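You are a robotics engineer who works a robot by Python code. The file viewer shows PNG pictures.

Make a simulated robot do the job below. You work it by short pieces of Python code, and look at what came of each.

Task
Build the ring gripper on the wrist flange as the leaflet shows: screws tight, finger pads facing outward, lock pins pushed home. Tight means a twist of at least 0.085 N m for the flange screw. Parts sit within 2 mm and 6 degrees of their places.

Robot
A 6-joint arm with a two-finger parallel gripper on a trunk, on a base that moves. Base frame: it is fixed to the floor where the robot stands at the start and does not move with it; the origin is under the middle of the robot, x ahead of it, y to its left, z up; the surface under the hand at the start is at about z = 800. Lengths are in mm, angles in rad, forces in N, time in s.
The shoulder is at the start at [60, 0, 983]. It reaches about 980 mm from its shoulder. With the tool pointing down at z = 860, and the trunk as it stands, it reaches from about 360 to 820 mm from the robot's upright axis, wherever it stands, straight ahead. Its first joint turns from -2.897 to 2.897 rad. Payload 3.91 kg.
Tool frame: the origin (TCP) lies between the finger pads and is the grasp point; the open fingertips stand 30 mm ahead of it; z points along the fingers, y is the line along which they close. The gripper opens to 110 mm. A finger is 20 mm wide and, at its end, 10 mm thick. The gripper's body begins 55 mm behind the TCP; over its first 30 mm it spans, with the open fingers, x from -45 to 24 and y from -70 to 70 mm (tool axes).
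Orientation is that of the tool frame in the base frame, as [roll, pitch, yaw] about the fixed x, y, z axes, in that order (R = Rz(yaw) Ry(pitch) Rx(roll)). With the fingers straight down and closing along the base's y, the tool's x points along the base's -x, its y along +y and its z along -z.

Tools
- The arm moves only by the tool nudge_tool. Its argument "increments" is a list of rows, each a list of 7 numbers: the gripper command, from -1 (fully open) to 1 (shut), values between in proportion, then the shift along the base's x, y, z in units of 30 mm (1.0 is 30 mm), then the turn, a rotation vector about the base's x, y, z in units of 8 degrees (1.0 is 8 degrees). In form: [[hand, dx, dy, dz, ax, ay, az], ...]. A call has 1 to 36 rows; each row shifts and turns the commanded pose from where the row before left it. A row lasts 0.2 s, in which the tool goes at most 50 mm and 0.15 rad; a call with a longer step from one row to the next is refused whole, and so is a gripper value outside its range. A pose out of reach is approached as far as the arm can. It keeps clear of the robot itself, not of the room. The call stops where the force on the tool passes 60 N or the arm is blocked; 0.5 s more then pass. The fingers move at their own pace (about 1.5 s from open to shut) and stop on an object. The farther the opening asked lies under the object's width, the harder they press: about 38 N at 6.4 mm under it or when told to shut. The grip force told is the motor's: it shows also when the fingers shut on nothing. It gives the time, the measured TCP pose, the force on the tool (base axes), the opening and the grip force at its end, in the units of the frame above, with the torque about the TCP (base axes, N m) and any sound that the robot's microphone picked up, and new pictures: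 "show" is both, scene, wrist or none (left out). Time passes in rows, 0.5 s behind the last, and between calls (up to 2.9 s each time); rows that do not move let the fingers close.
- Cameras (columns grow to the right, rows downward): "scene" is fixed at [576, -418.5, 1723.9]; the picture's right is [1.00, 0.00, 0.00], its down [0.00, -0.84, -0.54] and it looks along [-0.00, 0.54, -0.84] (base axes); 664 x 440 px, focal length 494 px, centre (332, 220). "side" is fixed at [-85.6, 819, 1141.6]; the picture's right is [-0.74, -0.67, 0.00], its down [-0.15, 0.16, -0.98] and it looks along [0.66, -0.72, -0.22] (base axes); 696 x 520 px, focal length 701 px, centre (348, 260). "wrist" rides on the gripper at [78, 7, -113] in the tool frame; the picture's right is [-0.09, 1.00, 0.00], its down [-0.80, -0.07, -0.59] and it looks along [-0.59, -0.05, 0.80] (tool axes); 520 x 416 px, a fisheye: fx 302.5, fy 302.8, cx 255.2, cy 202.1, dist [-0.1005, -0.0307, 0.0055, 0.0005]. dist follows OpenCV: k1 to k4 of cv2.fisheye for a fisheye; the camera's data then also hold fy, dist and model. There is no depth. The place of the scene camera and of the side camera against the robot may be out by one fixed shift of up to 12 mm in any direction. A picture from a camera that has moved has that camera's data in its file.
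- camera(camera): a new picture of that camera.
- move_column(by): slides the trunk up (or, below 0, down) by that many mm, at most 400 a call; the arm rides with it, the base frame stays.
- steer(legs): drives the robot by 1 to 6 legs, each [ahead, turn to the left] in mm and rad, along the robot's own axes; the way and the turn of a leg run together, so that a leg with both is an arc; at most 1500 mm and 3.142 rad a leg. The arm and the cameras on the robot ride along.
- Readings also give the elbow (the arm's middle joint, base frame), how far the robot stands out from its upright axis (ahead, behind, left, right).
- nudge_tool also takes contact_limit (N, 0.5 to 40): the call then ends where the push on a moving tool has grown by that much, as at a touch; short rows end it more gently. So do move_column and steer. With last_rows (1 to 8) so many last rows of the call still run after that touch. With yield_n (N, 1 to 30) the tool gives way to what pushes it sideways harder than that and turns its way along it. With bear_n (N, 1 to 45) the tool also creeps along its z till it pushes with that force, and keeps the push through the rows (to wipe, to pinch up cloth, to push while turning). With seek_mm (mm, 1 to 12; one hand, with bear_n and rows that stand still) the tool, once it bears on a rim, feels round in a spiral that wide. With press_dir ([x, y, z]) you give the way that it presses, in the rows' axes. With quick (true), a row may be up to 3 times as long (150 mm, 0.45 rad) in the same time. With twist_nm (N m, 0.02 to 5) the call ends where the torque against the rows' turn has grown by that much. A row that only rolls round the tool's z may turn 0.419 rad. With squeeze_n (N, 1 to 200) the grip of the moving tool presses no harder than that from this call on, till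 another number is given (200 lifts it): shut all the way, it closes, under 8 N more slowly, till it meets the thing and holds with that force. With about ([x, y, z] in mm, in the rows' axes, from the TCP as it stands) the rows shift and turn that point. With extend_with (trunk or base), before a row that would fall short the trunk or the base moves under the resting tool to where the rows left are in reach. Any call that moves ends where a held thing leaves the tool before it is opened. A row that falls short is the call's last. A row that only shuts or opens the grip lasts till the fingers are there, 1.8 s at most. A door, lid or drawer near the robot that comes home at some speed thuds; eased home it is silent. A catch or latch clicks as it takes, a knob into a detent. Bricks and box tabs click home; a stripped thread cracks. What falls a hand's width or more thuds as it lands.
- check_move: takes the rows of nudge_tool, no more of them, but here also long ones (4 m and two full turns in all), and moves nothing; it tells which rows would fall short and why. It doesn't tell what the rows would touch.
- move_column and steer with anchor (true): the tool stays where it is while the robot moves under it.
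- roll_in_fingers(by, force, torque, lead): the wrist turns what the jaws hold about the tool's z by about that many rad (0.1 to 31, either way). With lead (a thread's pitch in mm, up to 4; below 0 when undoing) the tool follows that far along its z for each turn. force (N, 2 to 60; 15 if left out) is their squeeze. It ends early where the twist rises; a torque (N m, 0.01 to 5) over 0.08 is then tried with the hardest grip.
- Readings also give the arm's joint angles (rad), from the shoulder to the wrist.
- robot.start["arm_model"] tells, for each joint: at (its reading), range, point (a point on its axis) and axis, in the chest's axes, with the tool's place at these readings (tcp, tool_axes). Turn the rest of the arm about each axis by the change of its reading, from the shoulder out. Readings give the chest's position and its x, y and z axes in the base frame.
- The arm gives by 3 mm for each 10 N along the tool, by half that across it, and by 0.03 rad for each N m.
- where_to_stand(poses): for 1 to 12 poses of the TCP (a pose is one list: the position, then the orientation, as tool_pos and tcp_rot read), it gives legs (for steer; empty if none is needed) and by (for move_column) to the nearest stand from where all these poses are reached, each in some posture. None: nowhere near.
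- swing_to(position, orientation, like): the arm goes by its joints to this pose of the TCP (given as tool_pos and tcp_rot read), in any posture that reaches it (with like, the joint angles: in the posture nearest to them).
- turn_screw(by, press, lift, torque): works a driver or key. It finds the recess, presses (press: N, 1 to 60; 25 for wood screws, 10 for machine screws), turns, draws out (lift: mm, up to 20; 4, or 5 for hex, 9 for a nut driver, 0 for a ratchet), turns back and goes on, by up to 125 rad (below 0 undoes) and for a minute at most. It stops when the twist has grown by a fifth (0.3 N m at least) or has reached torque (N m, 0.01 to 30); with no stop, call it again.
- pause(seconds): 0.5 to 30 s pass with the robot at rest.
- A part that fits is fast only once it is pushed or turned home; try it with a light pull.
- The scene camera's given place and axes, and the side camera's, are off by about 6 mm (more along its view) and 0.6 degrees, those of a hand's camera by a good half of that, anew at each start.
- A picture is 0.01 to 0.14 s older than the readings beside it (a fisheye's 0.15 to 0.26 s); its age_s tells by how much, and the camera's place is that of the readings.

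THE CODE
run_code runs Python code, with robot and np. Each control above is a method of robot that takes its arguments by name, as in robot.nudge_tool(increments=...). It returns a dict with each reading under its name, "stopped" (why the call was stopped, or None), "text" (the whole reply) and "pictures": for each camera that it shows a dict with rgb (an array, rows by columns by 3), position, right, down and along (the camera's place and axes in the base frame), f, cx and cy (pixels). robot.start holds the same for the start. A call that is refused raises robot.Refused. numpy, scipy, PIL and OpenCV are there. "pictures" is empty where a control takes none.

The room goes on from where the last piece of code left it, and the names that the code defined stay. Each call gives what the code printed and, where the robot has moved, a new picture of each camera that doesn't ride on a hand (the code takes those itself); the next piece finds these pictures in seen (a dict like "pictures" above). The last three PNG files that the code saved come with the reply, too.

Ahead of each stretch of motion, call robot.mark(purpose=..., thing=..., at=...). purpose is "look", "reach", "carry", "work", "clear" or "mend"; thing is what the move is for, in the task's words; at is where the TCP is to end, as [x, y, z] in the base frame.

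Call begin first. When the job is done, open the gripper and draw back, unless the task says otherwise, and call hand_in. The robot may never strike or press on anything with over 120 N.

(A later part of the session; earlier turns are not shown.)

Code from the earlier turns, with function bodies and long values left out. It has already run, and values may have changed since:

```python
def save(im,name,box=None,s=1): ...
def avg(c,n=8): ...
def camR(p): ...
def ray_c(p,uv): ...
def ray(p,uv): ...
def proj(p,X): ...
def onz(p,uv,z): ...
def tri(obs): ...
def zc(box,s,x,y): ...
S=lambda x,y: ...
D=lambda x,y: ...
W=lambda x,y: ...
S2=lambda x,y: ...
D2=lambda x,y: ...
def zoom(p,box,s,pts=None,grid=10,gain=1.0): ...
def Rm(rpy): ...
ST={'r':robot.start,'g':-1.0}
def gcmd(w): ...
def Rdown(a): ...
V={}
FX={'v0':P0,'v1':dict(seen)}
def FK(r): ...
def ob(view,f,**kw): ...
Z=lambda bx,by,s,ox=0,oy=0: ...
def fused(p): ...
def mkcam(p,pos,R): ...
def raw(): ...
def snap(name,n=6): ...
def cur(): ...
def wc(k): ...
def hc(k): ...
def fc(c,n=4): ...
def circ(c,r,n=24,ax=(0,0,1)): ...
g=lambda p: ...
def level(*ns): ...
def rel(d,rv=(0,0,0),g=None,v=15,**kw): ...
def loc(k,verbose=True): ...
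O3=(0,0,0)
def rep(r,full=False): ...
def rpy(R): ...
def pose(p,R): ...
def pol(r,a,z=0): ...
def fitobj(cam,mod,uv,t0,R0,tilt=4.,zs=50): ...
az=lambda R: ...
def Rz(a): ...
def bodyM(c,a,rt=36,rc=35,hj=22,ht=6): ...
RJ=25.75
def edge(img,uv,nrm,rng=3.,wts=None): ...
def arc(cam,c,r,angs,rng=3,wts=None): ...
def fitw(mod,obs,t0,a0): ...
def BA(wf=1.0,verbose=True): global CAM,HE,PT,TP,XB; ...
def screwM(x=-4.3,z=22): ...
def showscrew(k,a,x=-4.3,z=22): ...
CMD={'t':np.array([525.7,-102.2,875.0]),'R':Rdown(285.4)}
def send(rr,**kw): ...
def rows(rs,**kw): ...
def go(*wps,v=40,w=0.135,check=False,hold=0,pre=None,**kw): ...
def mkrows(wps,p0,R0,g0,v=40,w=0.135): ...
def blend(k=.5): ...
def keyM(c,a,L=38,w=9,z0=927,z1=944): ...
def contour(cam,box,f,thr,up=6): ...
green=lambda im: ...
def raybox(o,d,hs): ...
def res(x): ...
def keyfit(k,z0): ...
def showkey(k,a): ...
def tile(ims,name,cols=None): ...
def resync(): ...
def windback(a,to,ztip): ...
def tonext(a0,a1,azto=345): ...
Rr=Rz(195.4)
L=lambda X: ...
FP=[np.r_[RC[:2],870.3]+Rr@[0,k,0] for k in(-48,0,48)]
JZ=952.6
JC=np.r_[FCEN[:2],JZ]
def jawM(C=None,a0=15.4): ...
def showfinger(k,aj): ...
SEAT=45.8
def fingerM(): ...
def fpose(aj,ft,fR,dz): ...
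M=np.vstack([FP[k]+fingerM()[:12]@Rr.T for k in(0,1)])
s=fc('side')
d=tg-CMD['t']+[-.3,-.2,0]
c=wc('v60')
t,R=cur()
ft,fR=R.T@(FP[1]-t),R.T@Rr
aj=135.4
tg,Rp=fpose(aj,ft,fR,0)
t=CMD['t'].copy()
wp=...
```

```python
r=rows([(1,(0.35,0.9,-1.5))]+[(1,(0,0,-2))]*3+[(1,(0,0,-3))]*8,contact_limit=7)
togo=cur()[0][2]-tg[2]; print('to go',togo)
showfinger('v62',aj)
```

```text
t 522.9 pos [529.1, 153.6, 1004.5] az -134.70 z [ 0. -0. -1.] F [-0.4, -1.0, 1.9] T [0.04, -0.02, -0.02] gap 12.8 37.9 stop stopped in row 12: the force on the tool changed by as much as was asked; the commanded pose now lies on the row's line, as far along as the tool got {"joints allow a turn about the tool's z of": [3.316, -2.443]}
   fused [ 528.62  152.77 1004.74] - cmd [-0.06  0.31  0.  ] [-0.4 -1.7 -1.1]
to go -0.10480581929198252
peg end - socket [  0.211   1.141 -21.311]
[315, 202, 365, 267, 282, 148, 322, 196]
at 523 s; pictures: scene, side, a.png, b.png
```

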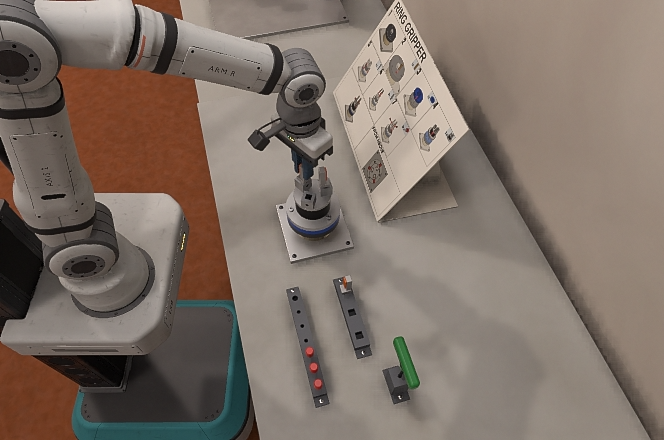

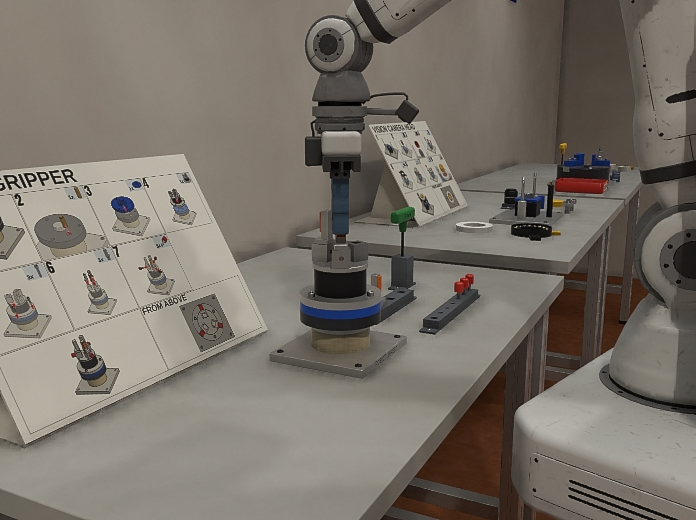

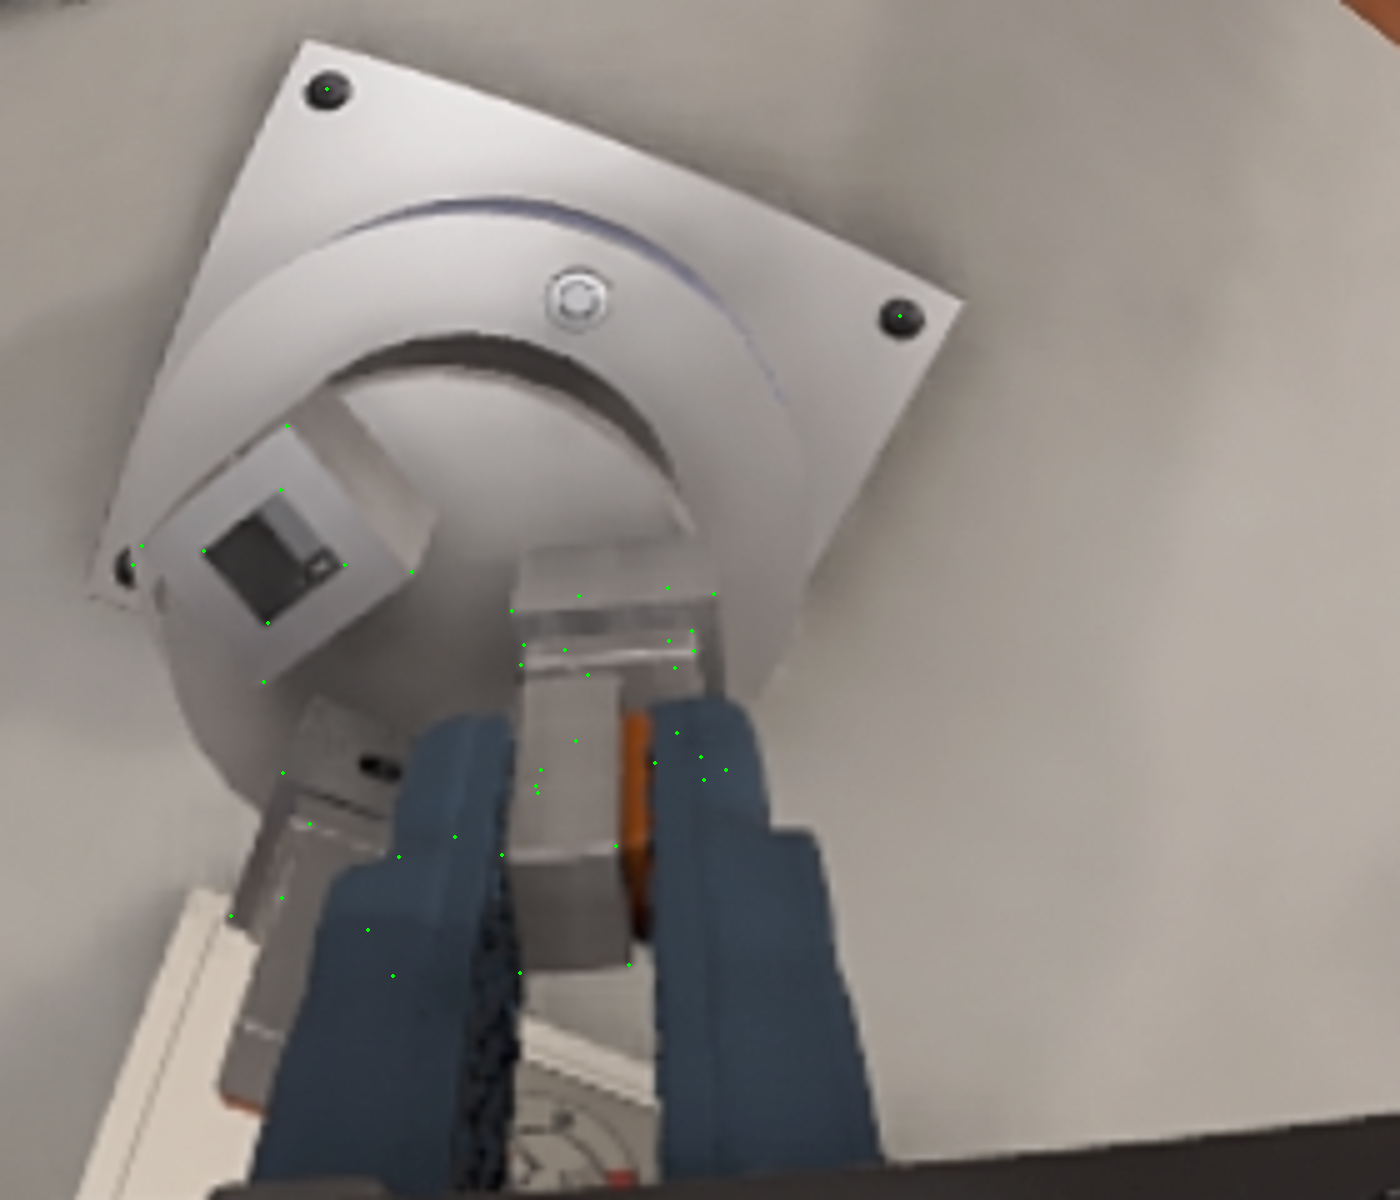

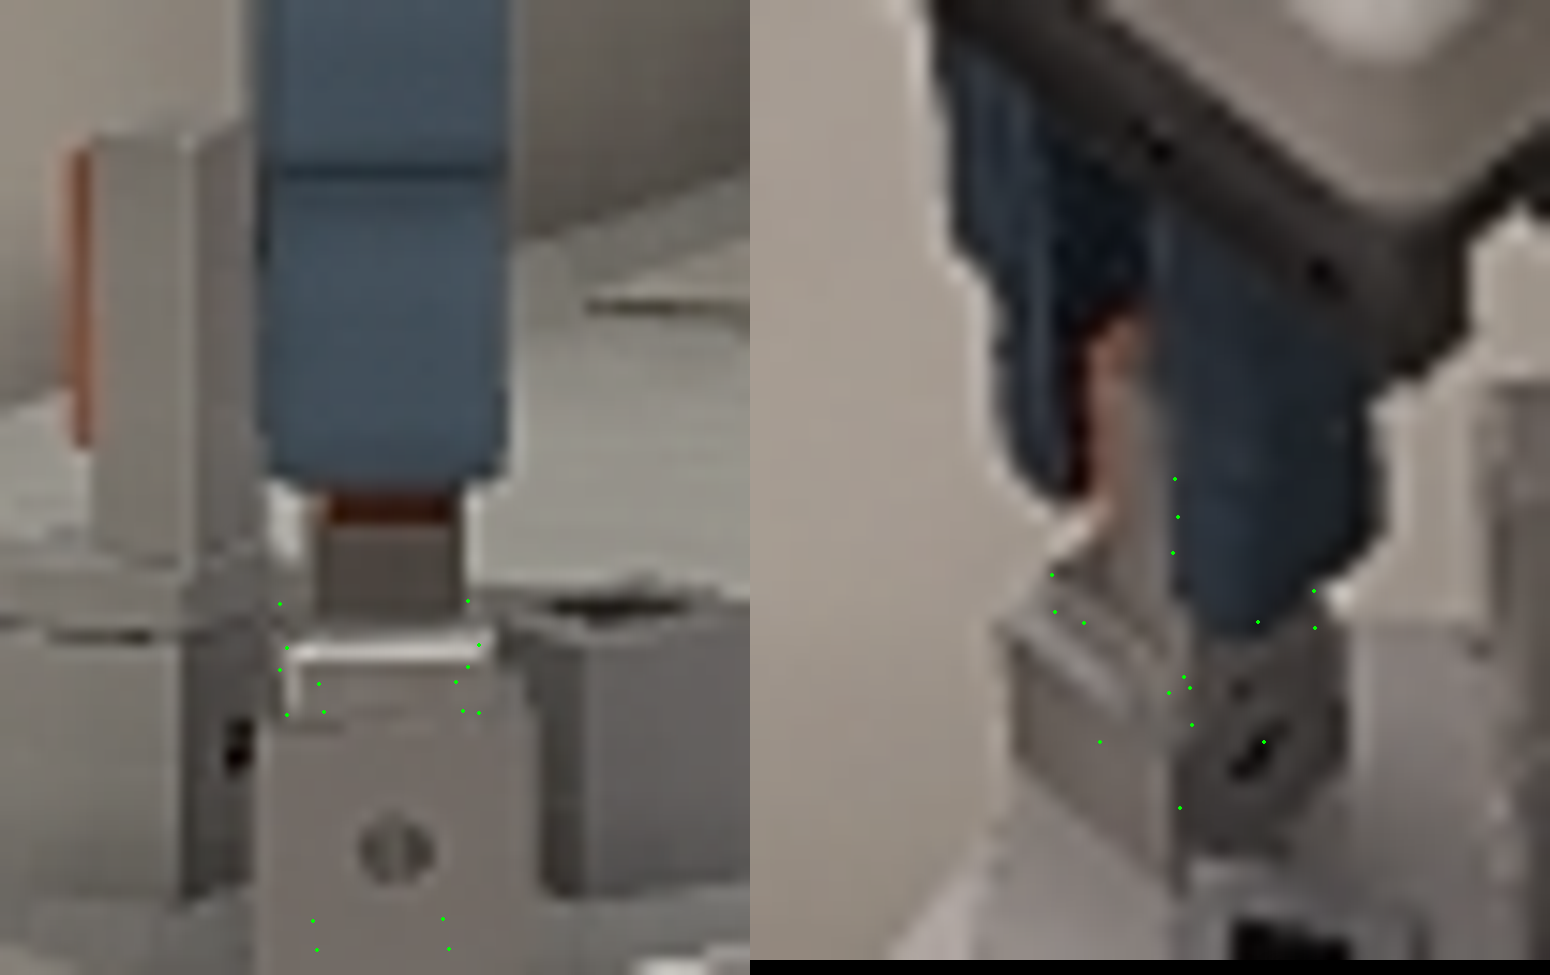

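```python
print(cur(), CMD)
print(FP, JC, JZ, RJ)
```

```text
(array([ 528.618,  152.767, 1004.741]), array([[-0.703, -0.711,  0.002],
       [-0.711,  0.703, -0.   ],
       [-0.001, -0.002, -1.   ]])) {'t': array([ 528.68 ,  152.461, 1004.741]), 'R': array([[-0.702, -0.712,  0.   ],
       [-0.712,  0.702,  0.   ],
       [ 0.   ,  0.   , -1.   ]])}
[array([608.482, -24.06 , 870.3  ]), array([621.229, -70.336, 870.3  ]), array([ 633.976, -116.613,  870.3  ])] [543.523 136.418 952.6  ] 952.6 25.75
at 523 s; pictures: none, as the robot has not moved
```

```python
t0=CMD['t'].copy(); a=225.4
robot.mark(purpose='clear',thing='finger',at=[float(x) for x in t0+pol(40,a,14)])
g=gcmd(22)
rows([(g,(0,0,0))])
G3=FP[0]+Rr@np.array([-5.8,0,8.])
robot.mark(purpose='reach',thing='finger',at=[float(x) for x in G3])
go((t0+pol(12,a,10),None,g),(t0+pol(34,a+8,18),None,g),((560,35,1005),Rdown(205),gcmd(28)),(G3+[-6,8,70],Rdown(195.4)),(G3+[0,0,32],Rdown(195.4)),hold=3)
snap('v63'); c=wc('v63')
Fm=FP[0]+fingerM()@Rr.T
tile([zoom(c,(130,60,410,300),5,proj(c,Fm),gain=1.1)],'a.png')
```

```text
t 523.5 pos [528.2, 152.5, 1005.5] az -134.70 z [ 0. -0. -1.] F [-0.2, 0.5, -0.7] T [0.0, -0.03, 0.01] gap 21.9 0.1 stop None {'mean force': [0.24, -0.05, 0.57], "joints allow a turn about the tool's z of": [3.316, -2.443]}
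   fused [ 527.47  152.18 1004.62] - cmd [-1.21 -0.28 -0.12] [-1.4 -0.8 -0.6]
t 526.2 pos [613.6, -22.7, 909.6] az -164.73 z [-0.004 -0.002 -1.   ] F [0.2, -0.4, 0.9] T [0.03, 0.02, 0.01] gap 27.8 0.0 stop None {'mean force': [0.04, 0.13, 0.09], "joints allow a turn about the tool's z of": [3.316, -2.618]}
   fused [613.4  -23.08 909.53] - cmd [-0.68 -0.56 -0.77] [-1.9  2.9 -1.6]
at 526 s; pictures: scene, side, a.png
```

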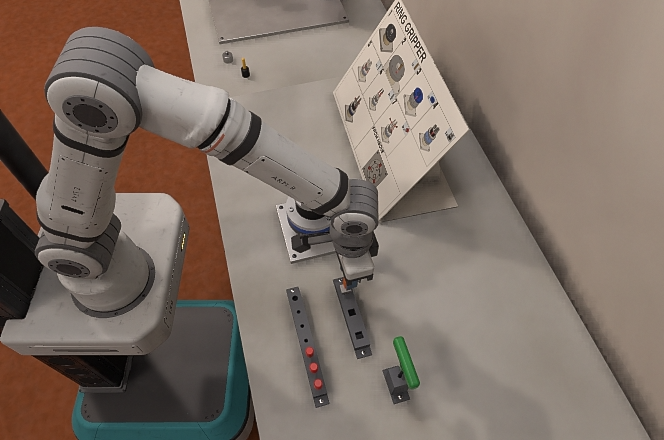

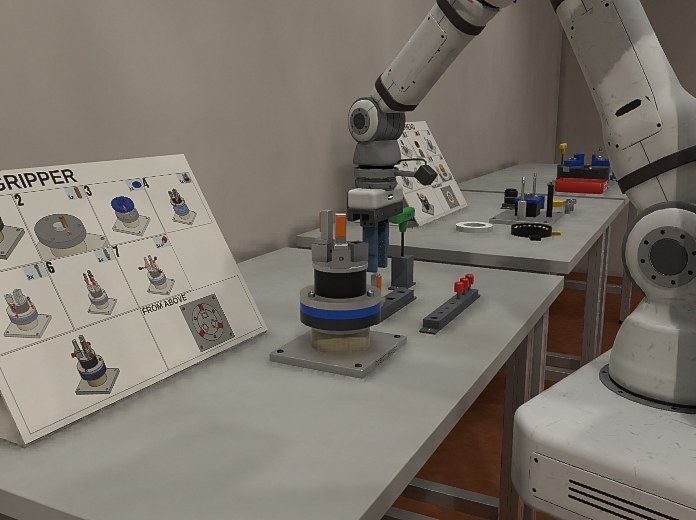

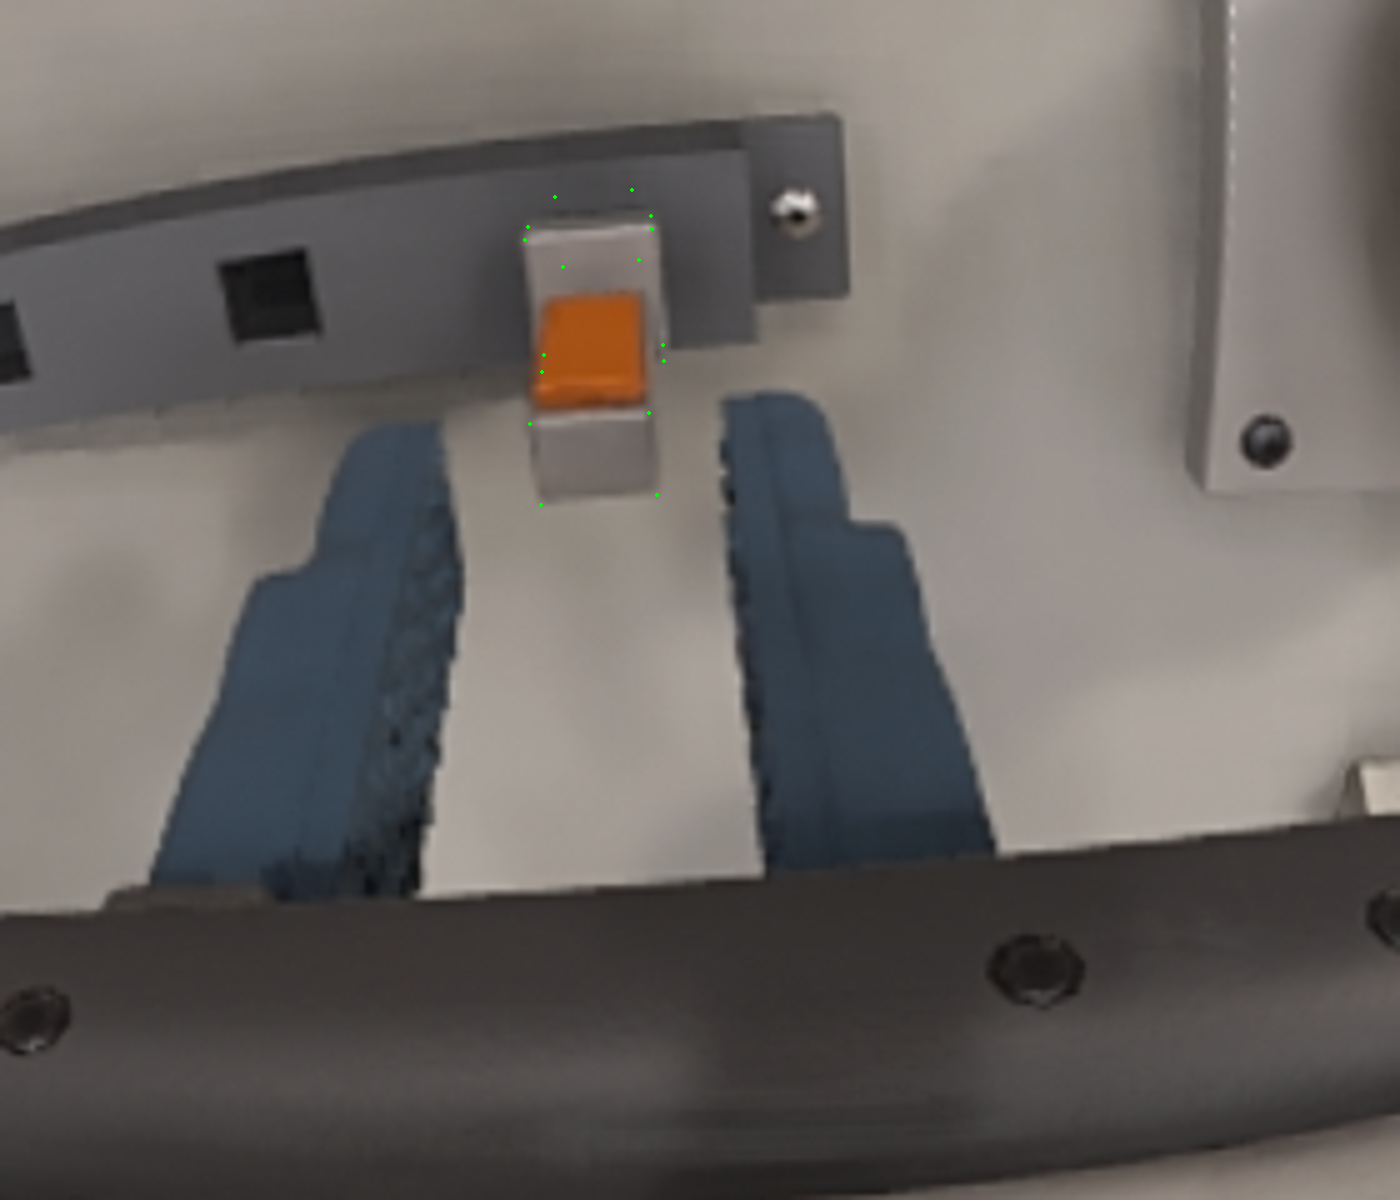

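```python
go((G3+[0.3,0.3,0.3],None),hold=1)
t,R=cur(); ft0=R.T@(FP[0]-t); print(ft0)
rows([(1,(0,0,0))])
snap('v64'); c=wc('v64'); t,R=fused(V['v64']); ft,fR=R.T@(FP[0]-t),R.T@Rr; print(ft,fR)
tile([zoom(c,(130,60,410,300),5,proj(c,Fm),gain=1.1)],'a.png')
```

```text
t 527.1 pos [612.5, -23.6, 878.4] az -164.73 z [-0.004 -0.002 -1.   ] F [-0.3, 0.1, -0.5] T [0.02, 0.01, 0.0] gap 27.8 0.1 stop None {"joints allow a turn about the tool's z of": [3.316, -2.618]}
   fused [613.23 -23.05 878.29] - cmd [-1.14 -0.83 -0.31] [-1.9  2.9 -1.3]
[4.818 0.292 8.01 ]
t 527.9 pos [612.6, -23.6, 878.1] az -164.73 z [ 0.001 -0.001 -1.   ] F [-0.9, -0.5, 0.0] T [0.01, 0.02, 0.01] gap 12.9 38.0 stop None {'mean force': [0.02, -0.02, 0.47], "joints allow a turn about the tool's z of": [3.316, -2.618]}
   fused [613.31 -23.13 877.71] - cmd [-1.07 -0.91 -0.89] [-2.  -1.3 -1.8]
[4.905 0.395 7.403] [[ 1.    -0.002 -0.001]
 [-0.002 -1.    -0.002]
 [-0.001  0.002 -1.   ]]
at 528 s; pictures: scene, side, a.png
```

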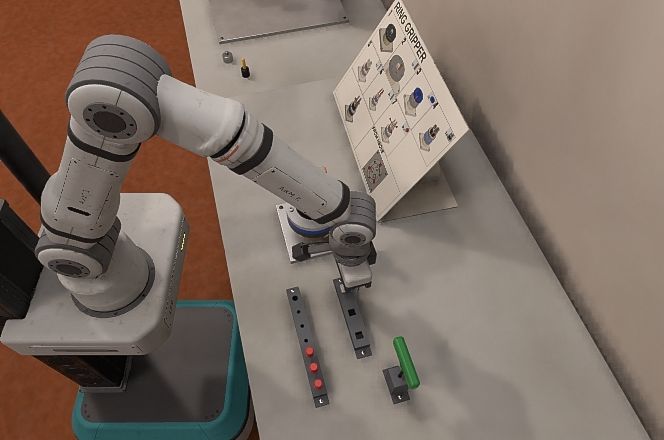

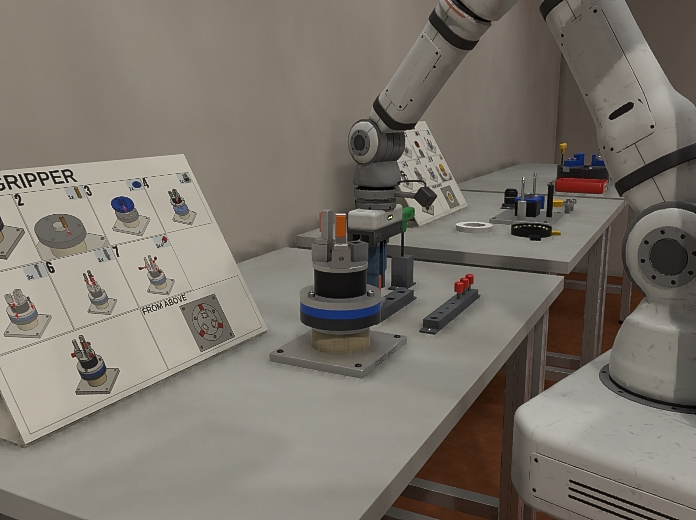

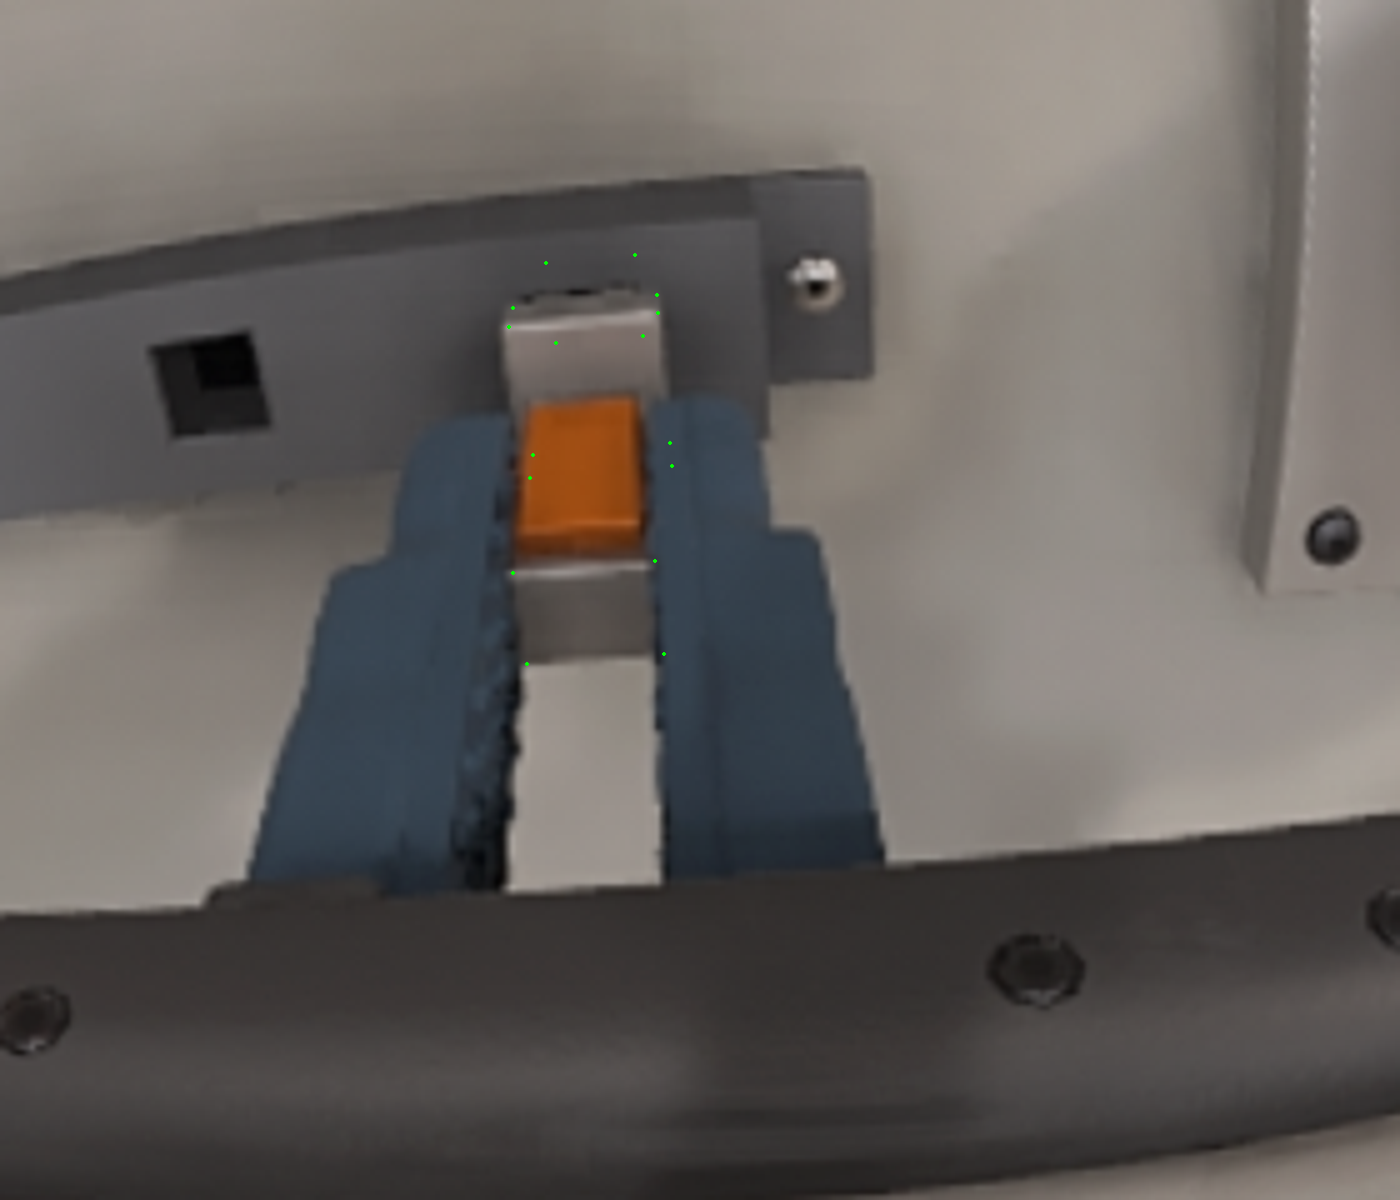

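```python
ft[1]=0.0; ft[2]=7.6
T3,R3=fpose(255.4,ft,fR,0); print(T3,az(R3))
robot.mark(purpose='carry',thing='finger',at=[float(x) for x in T3])
t0=CMD['t'].copy()
go((t0+[0,0,70],None),(t0+[-14,24,125],Rdown(212)),(T3+[12,-40,36],Rdown(248)),(T3+[0,0,29],R3),(T3+[0,0,27],R3),hold=3)
showfinger('v65',255.4)
```

```text
[ 538.268  116.247 1006.   ] 255.39999999999998
t 531.2 pos [538.5, 116.5, 1033.5] az -104.51 z [ 0.003 -0.001 -1.   ] F [0.2, -0.5, 0.2] T [0.0, -0.01, 0.03] gap 12.9 37.7 stop None {'mean force': [0.02, 0.05, -0.19], "joints allow a turn about the tool's z of": [4.014, -1.92]}
   fused [ 537.4   115.73 1033.71] - cmd [-0.87 -0.52  0.71] [ 1.6 -3.3  2.1]
peg end - socket [-0.771 -0.408  6.495]
[330, 197, 380, 262, 288, 166, 328, 214]
at 531 s; pictures: scene, side, a.png, b.png
```

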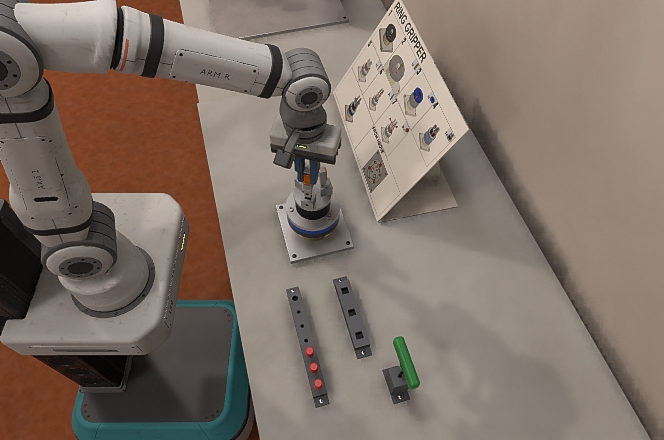

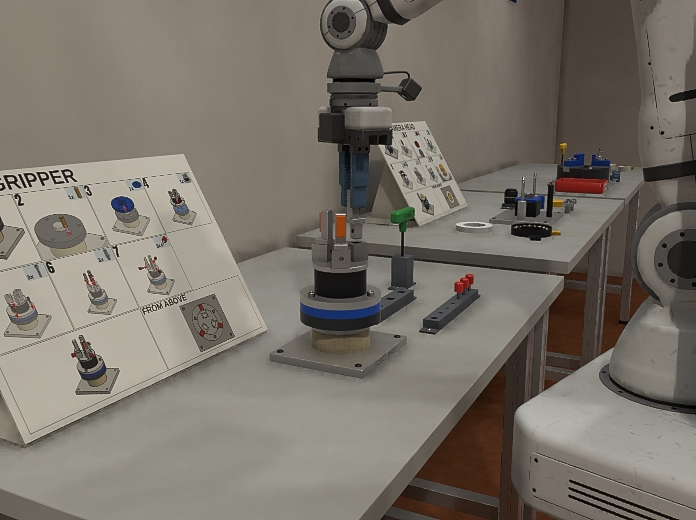

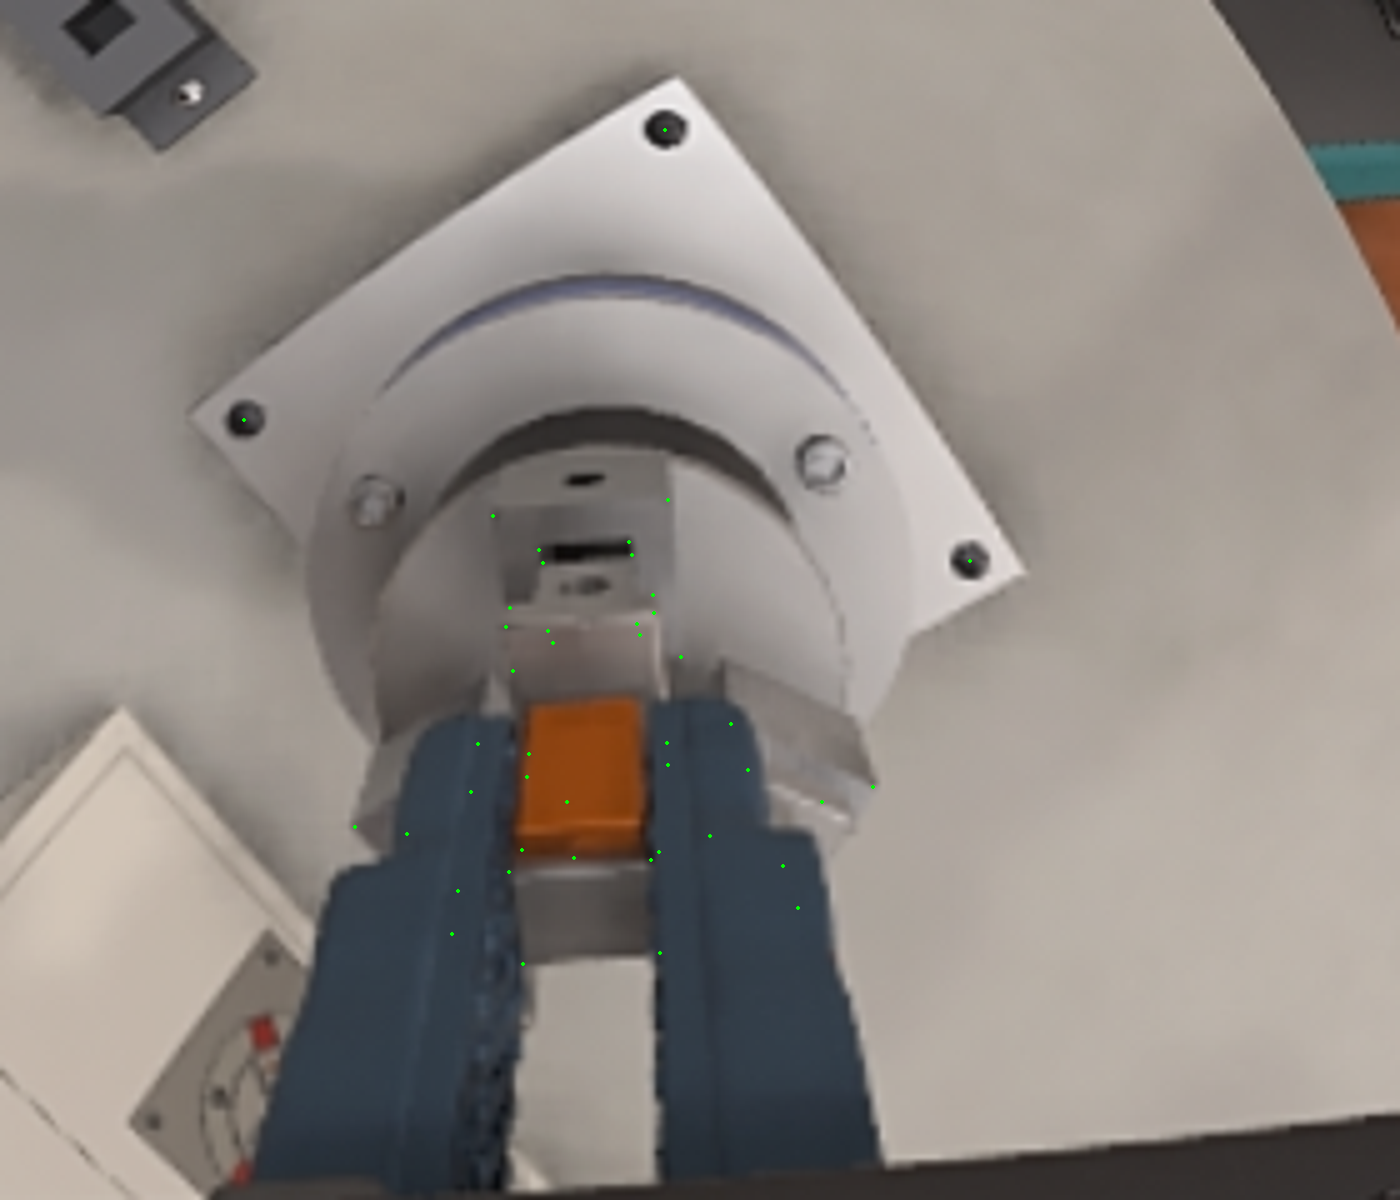

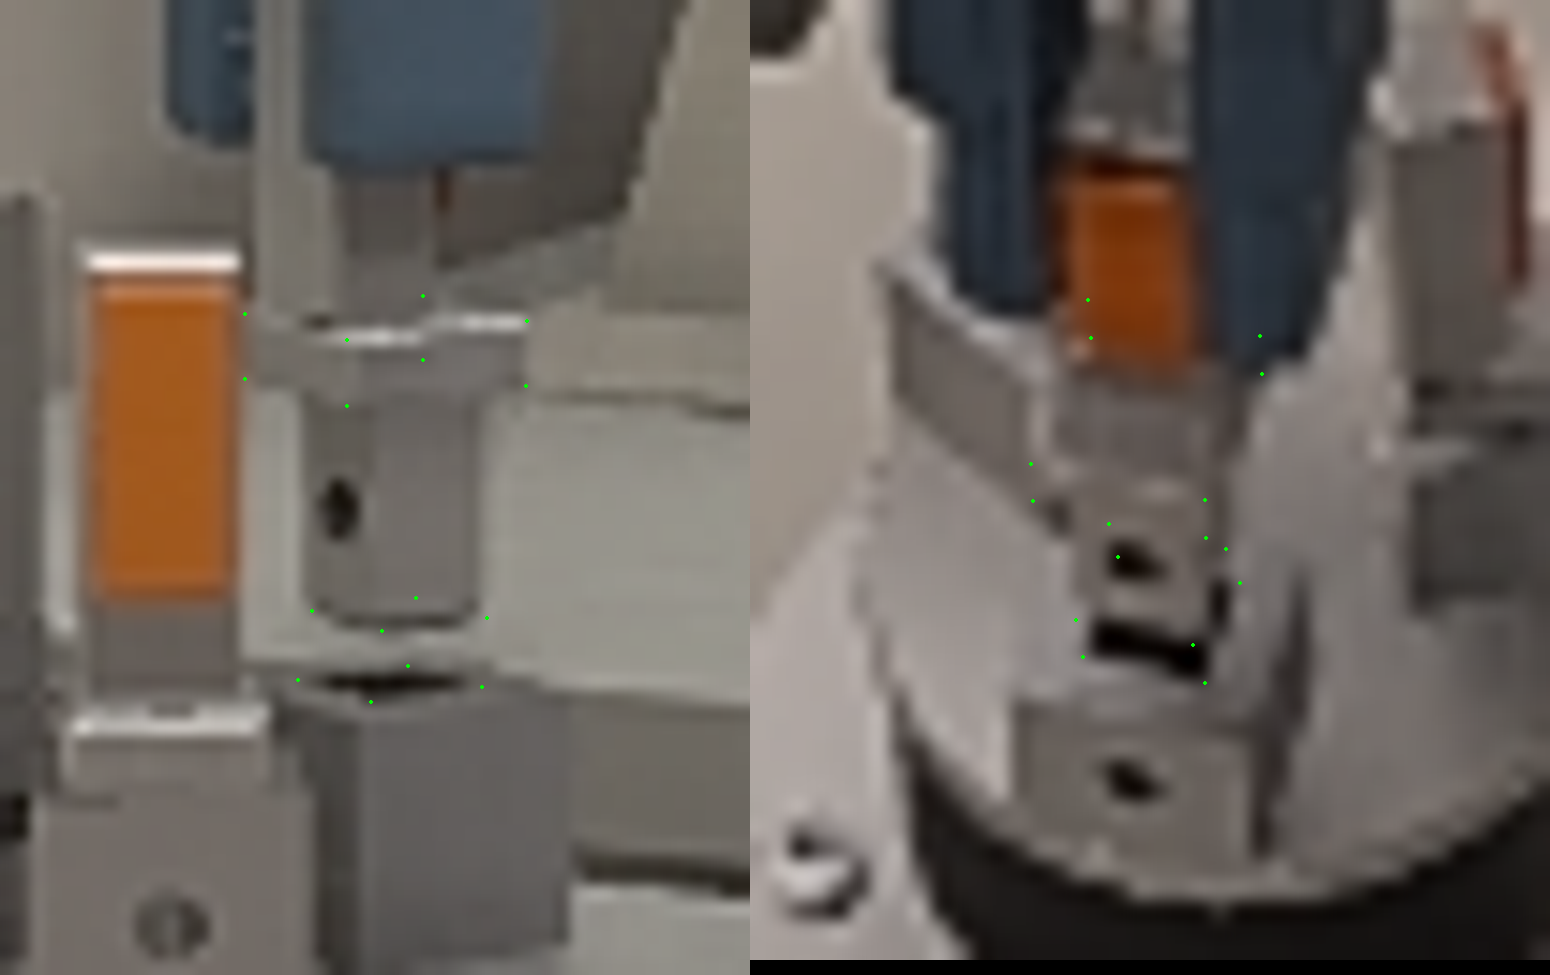

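```python
rows([(1,(0.45,0.15,-3))]+[(1,(0,0,-3))]*2+[(1,(0,0,-4.5))]*3+[(1,(0,0,-2.5))]*4,contact_limit=7)
t,R=cur(); print('to go',t[2]-T3[2])
showfinger('v66',255.4)
```

```text
t 533.9 pos [538.8, 115.8, 1006.2] az -104.51 z [ 0.002  0.002 -1.   ] F [-0.3, 0.4, 0.4] T [0.01, 0.0, 0.0] gap 12.9 37.7 stop stopped in row 10: the force on the tool changed by as much as was asked; the commanded pose now lies on the row's line, as far along as the tool got {"joints allow a turn about the tool's z of": [4.014, -1.92]}
   fused [ 538.28  115.3  1006.41] - cmd [-0.44 -1.1   0.  ] [ 1.8 -3.3  1.6]
to go 0.4134061015969337
peg end - socket [  0.097  -0.824 -20.799]
[330, 197, 380, 262, 288, 166, 328, 214]
at 534 s; pictures: scene, side, a.png, b.png
```

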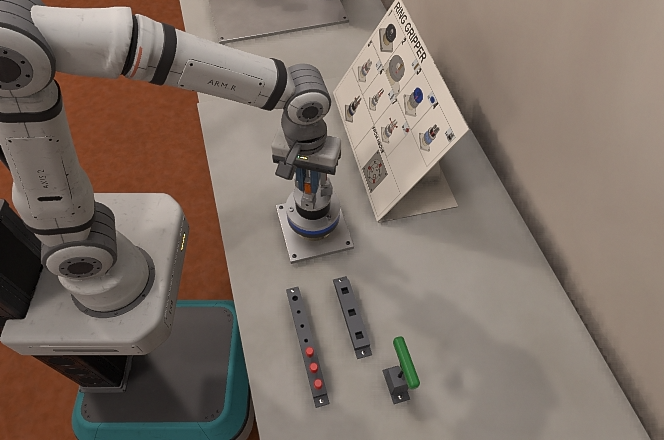

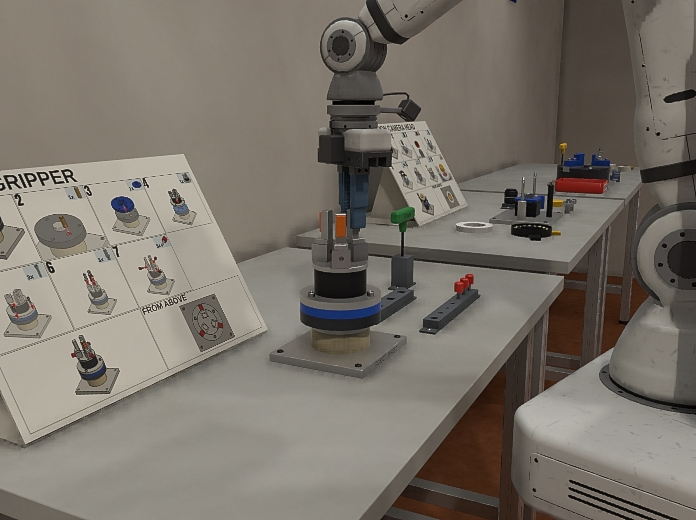

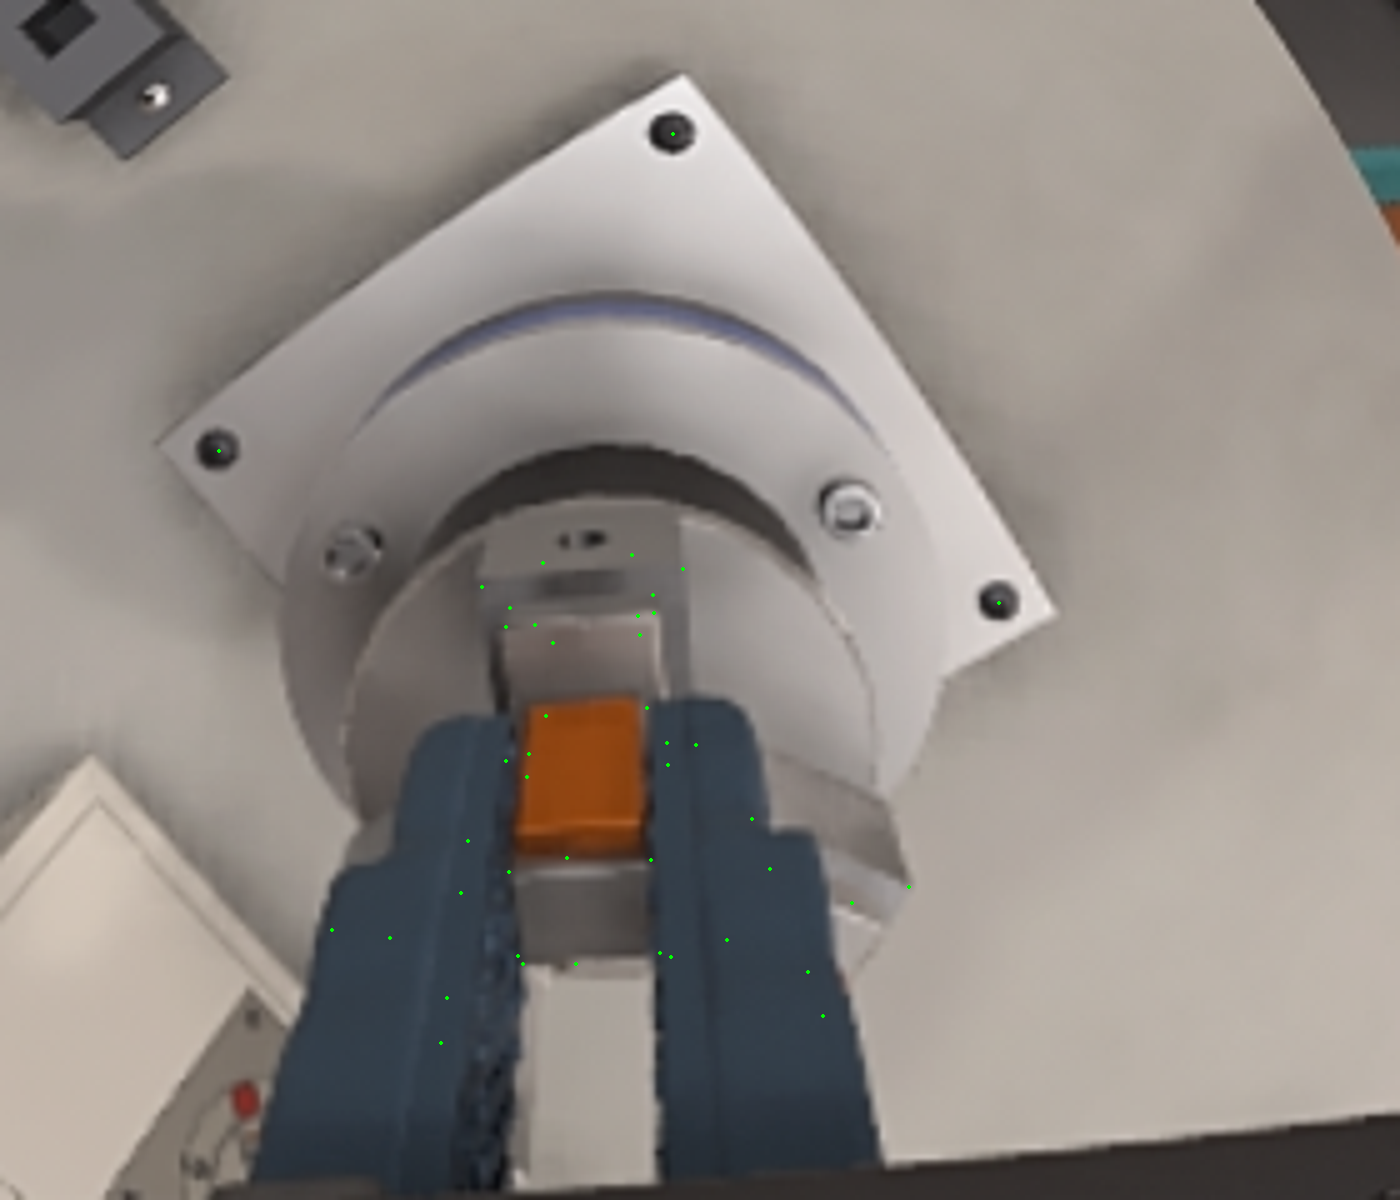

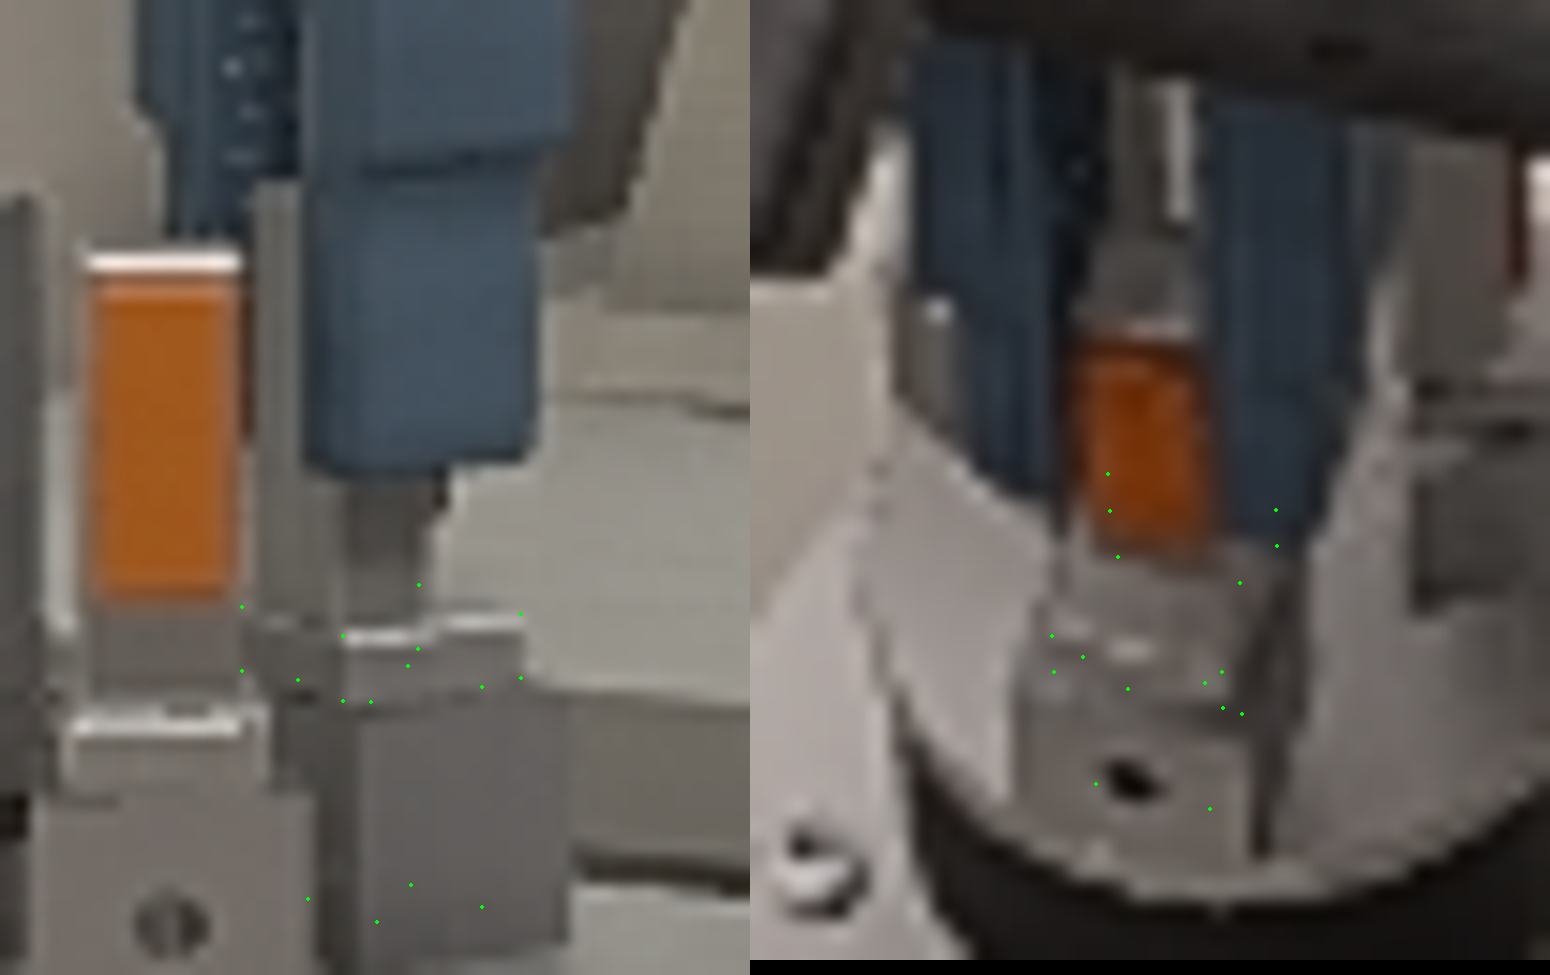

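```python
print(robot.start['arm_model'])
print({k:v for k,v in ST['r'].items() if k not in('text','pictures')})
c=wc('v66'); s=FX['v66']['side']; sc=FX['v66']['scene']
tile([zoom(c,(0,120,200,300),5),zoom(s,(130,235,250,360),7)],'a.png')
PIN=[np.array(p) for p in [(540.8,-154.6,843.6),(548.6,-183.2,843.7),(556.9,-212.5,843.6)]]
M=np.vstack([circ(p+[0,0,dz],7,16) for p in PIN for dz in (0,-16)])
tile([zoom(s,(440,265,490,310),18,proj(s,M),gain=1.2),zoom(sc,(295,340,335,395),16,proj(sc,M))],'b.png')
# which wrist pictures show the pins
for k in V:
    try:
        c=wc(k); u=proj(c,PIN[1])[0]; d=np.linalg.norm(np.array(c['position'])-PIN[1])
        if 0<u[0]<520 and 0<u[1]<230: print(k,u.round(),round(d))
    except Exception as e: print(k,e)
```

```text
{'at': [-0.73827, -0.0363, 0.0, 1.8792, 0.0, 1.2987, 0.7381], 'range': [[-2.86234, 2.86234], [-1.46608, 2.05949], [0.0, 0.0], [0.03491, 2.56563], [-2.86234, 2.86234], [-2.00713, 2.00713], [-3.00197, 3.00197]], 'point': [[60.0, 0.0, -159.8], [60.0, 0.0, 0.2], [56.7, -3.0, 120.1], [77.2, 15.6, 401.3], [169.0, 99.2, 405.8], [348.3, 262.3, 338.2], [348.3, 262.3, 268.2]], 'axis': [[0.0, 0.0, -1.0], [-0.673, 0.7397, 0.0], [0.0, 0.0, 0.0], [-0.673, 0.7397, 0.0], [0.7124, 0.6482, -0.2688], [-0.673, 0.7396, 0.0], [-0.0001, -0.0001, -1.0]], 'slides': [False, False, False, False, False, False, False], 'tcp': [348.3, 262.3, 133.2], 'tool_axes': [[-1.0, -0.0001, 0.0001], [-0.0001, 1.0, -0.0001], [-0.0001, -0.0001, -1.0]]}
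{'stopped': "stopped in row 10: the force on the tool changed by as much as was asked; the commanded pose now lies on the row's line, as far along as the tool got", 'time_s': 533.9, 'tool_pos': [538.8, 115.8, 1006.2], 'tcp_rot': [-3.14, 0.002, -1.824], 'contact_force': [-0.3, 0.4, 0.4], 'wrist_torque': [0.01, 0.0, 0.0], 'finger_gap': 12.9, 'grasp_force': 37.7, 'joint angles': [-0.283, 0.105, 0.0, 2.028, 0.002, 1.005, -1.035], 'elbow': [218.4, 21.2, 1378.3], "joints allow a turn about the tool's z of": [4.014, -1.92], 'trunk travel left (down, up)': [-408.0, 202.0], 'robot x, y, heading': [80.8, 0.1, 0.002], 'stands out': [517.0, 260.0, 263.0, 263.0], 'chest position': [81.4, 0.2, 982.6], 'chest axes': [[1.0, 0.0, 0.0], [0.0, 1.0, 0.0], [0.0, 0.0, 1.0]], 'stopped in row 10': "the force on the tool changed by as much as was asked; the commanded pose now lies on the row's line, as far along as the tool got"}
v0 [ 51. 213.] 656
v29 [226.   7.] 144
v30 [228.   2.] 131
v31 [  3. 145.] 392
v37 [97. 68.] 293
v38 [60. 88.] 239
v39 [59. 88.] 239
v40 [127.  43.] 319
v43 [ 59. 195.] 427
v44 [466.  18.] 399
v47 [497.  75.] 452
v53 [93. 69.] 288
v54 [121. 202.] 240
v55 [109. 224.] 219
v59 [401.   9.] 198
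v60 [421.  12.] 173
v63 [52. 42.] 233
v64 [29. 52.] 209
at 534 s; pictures: a.png, b.png
```

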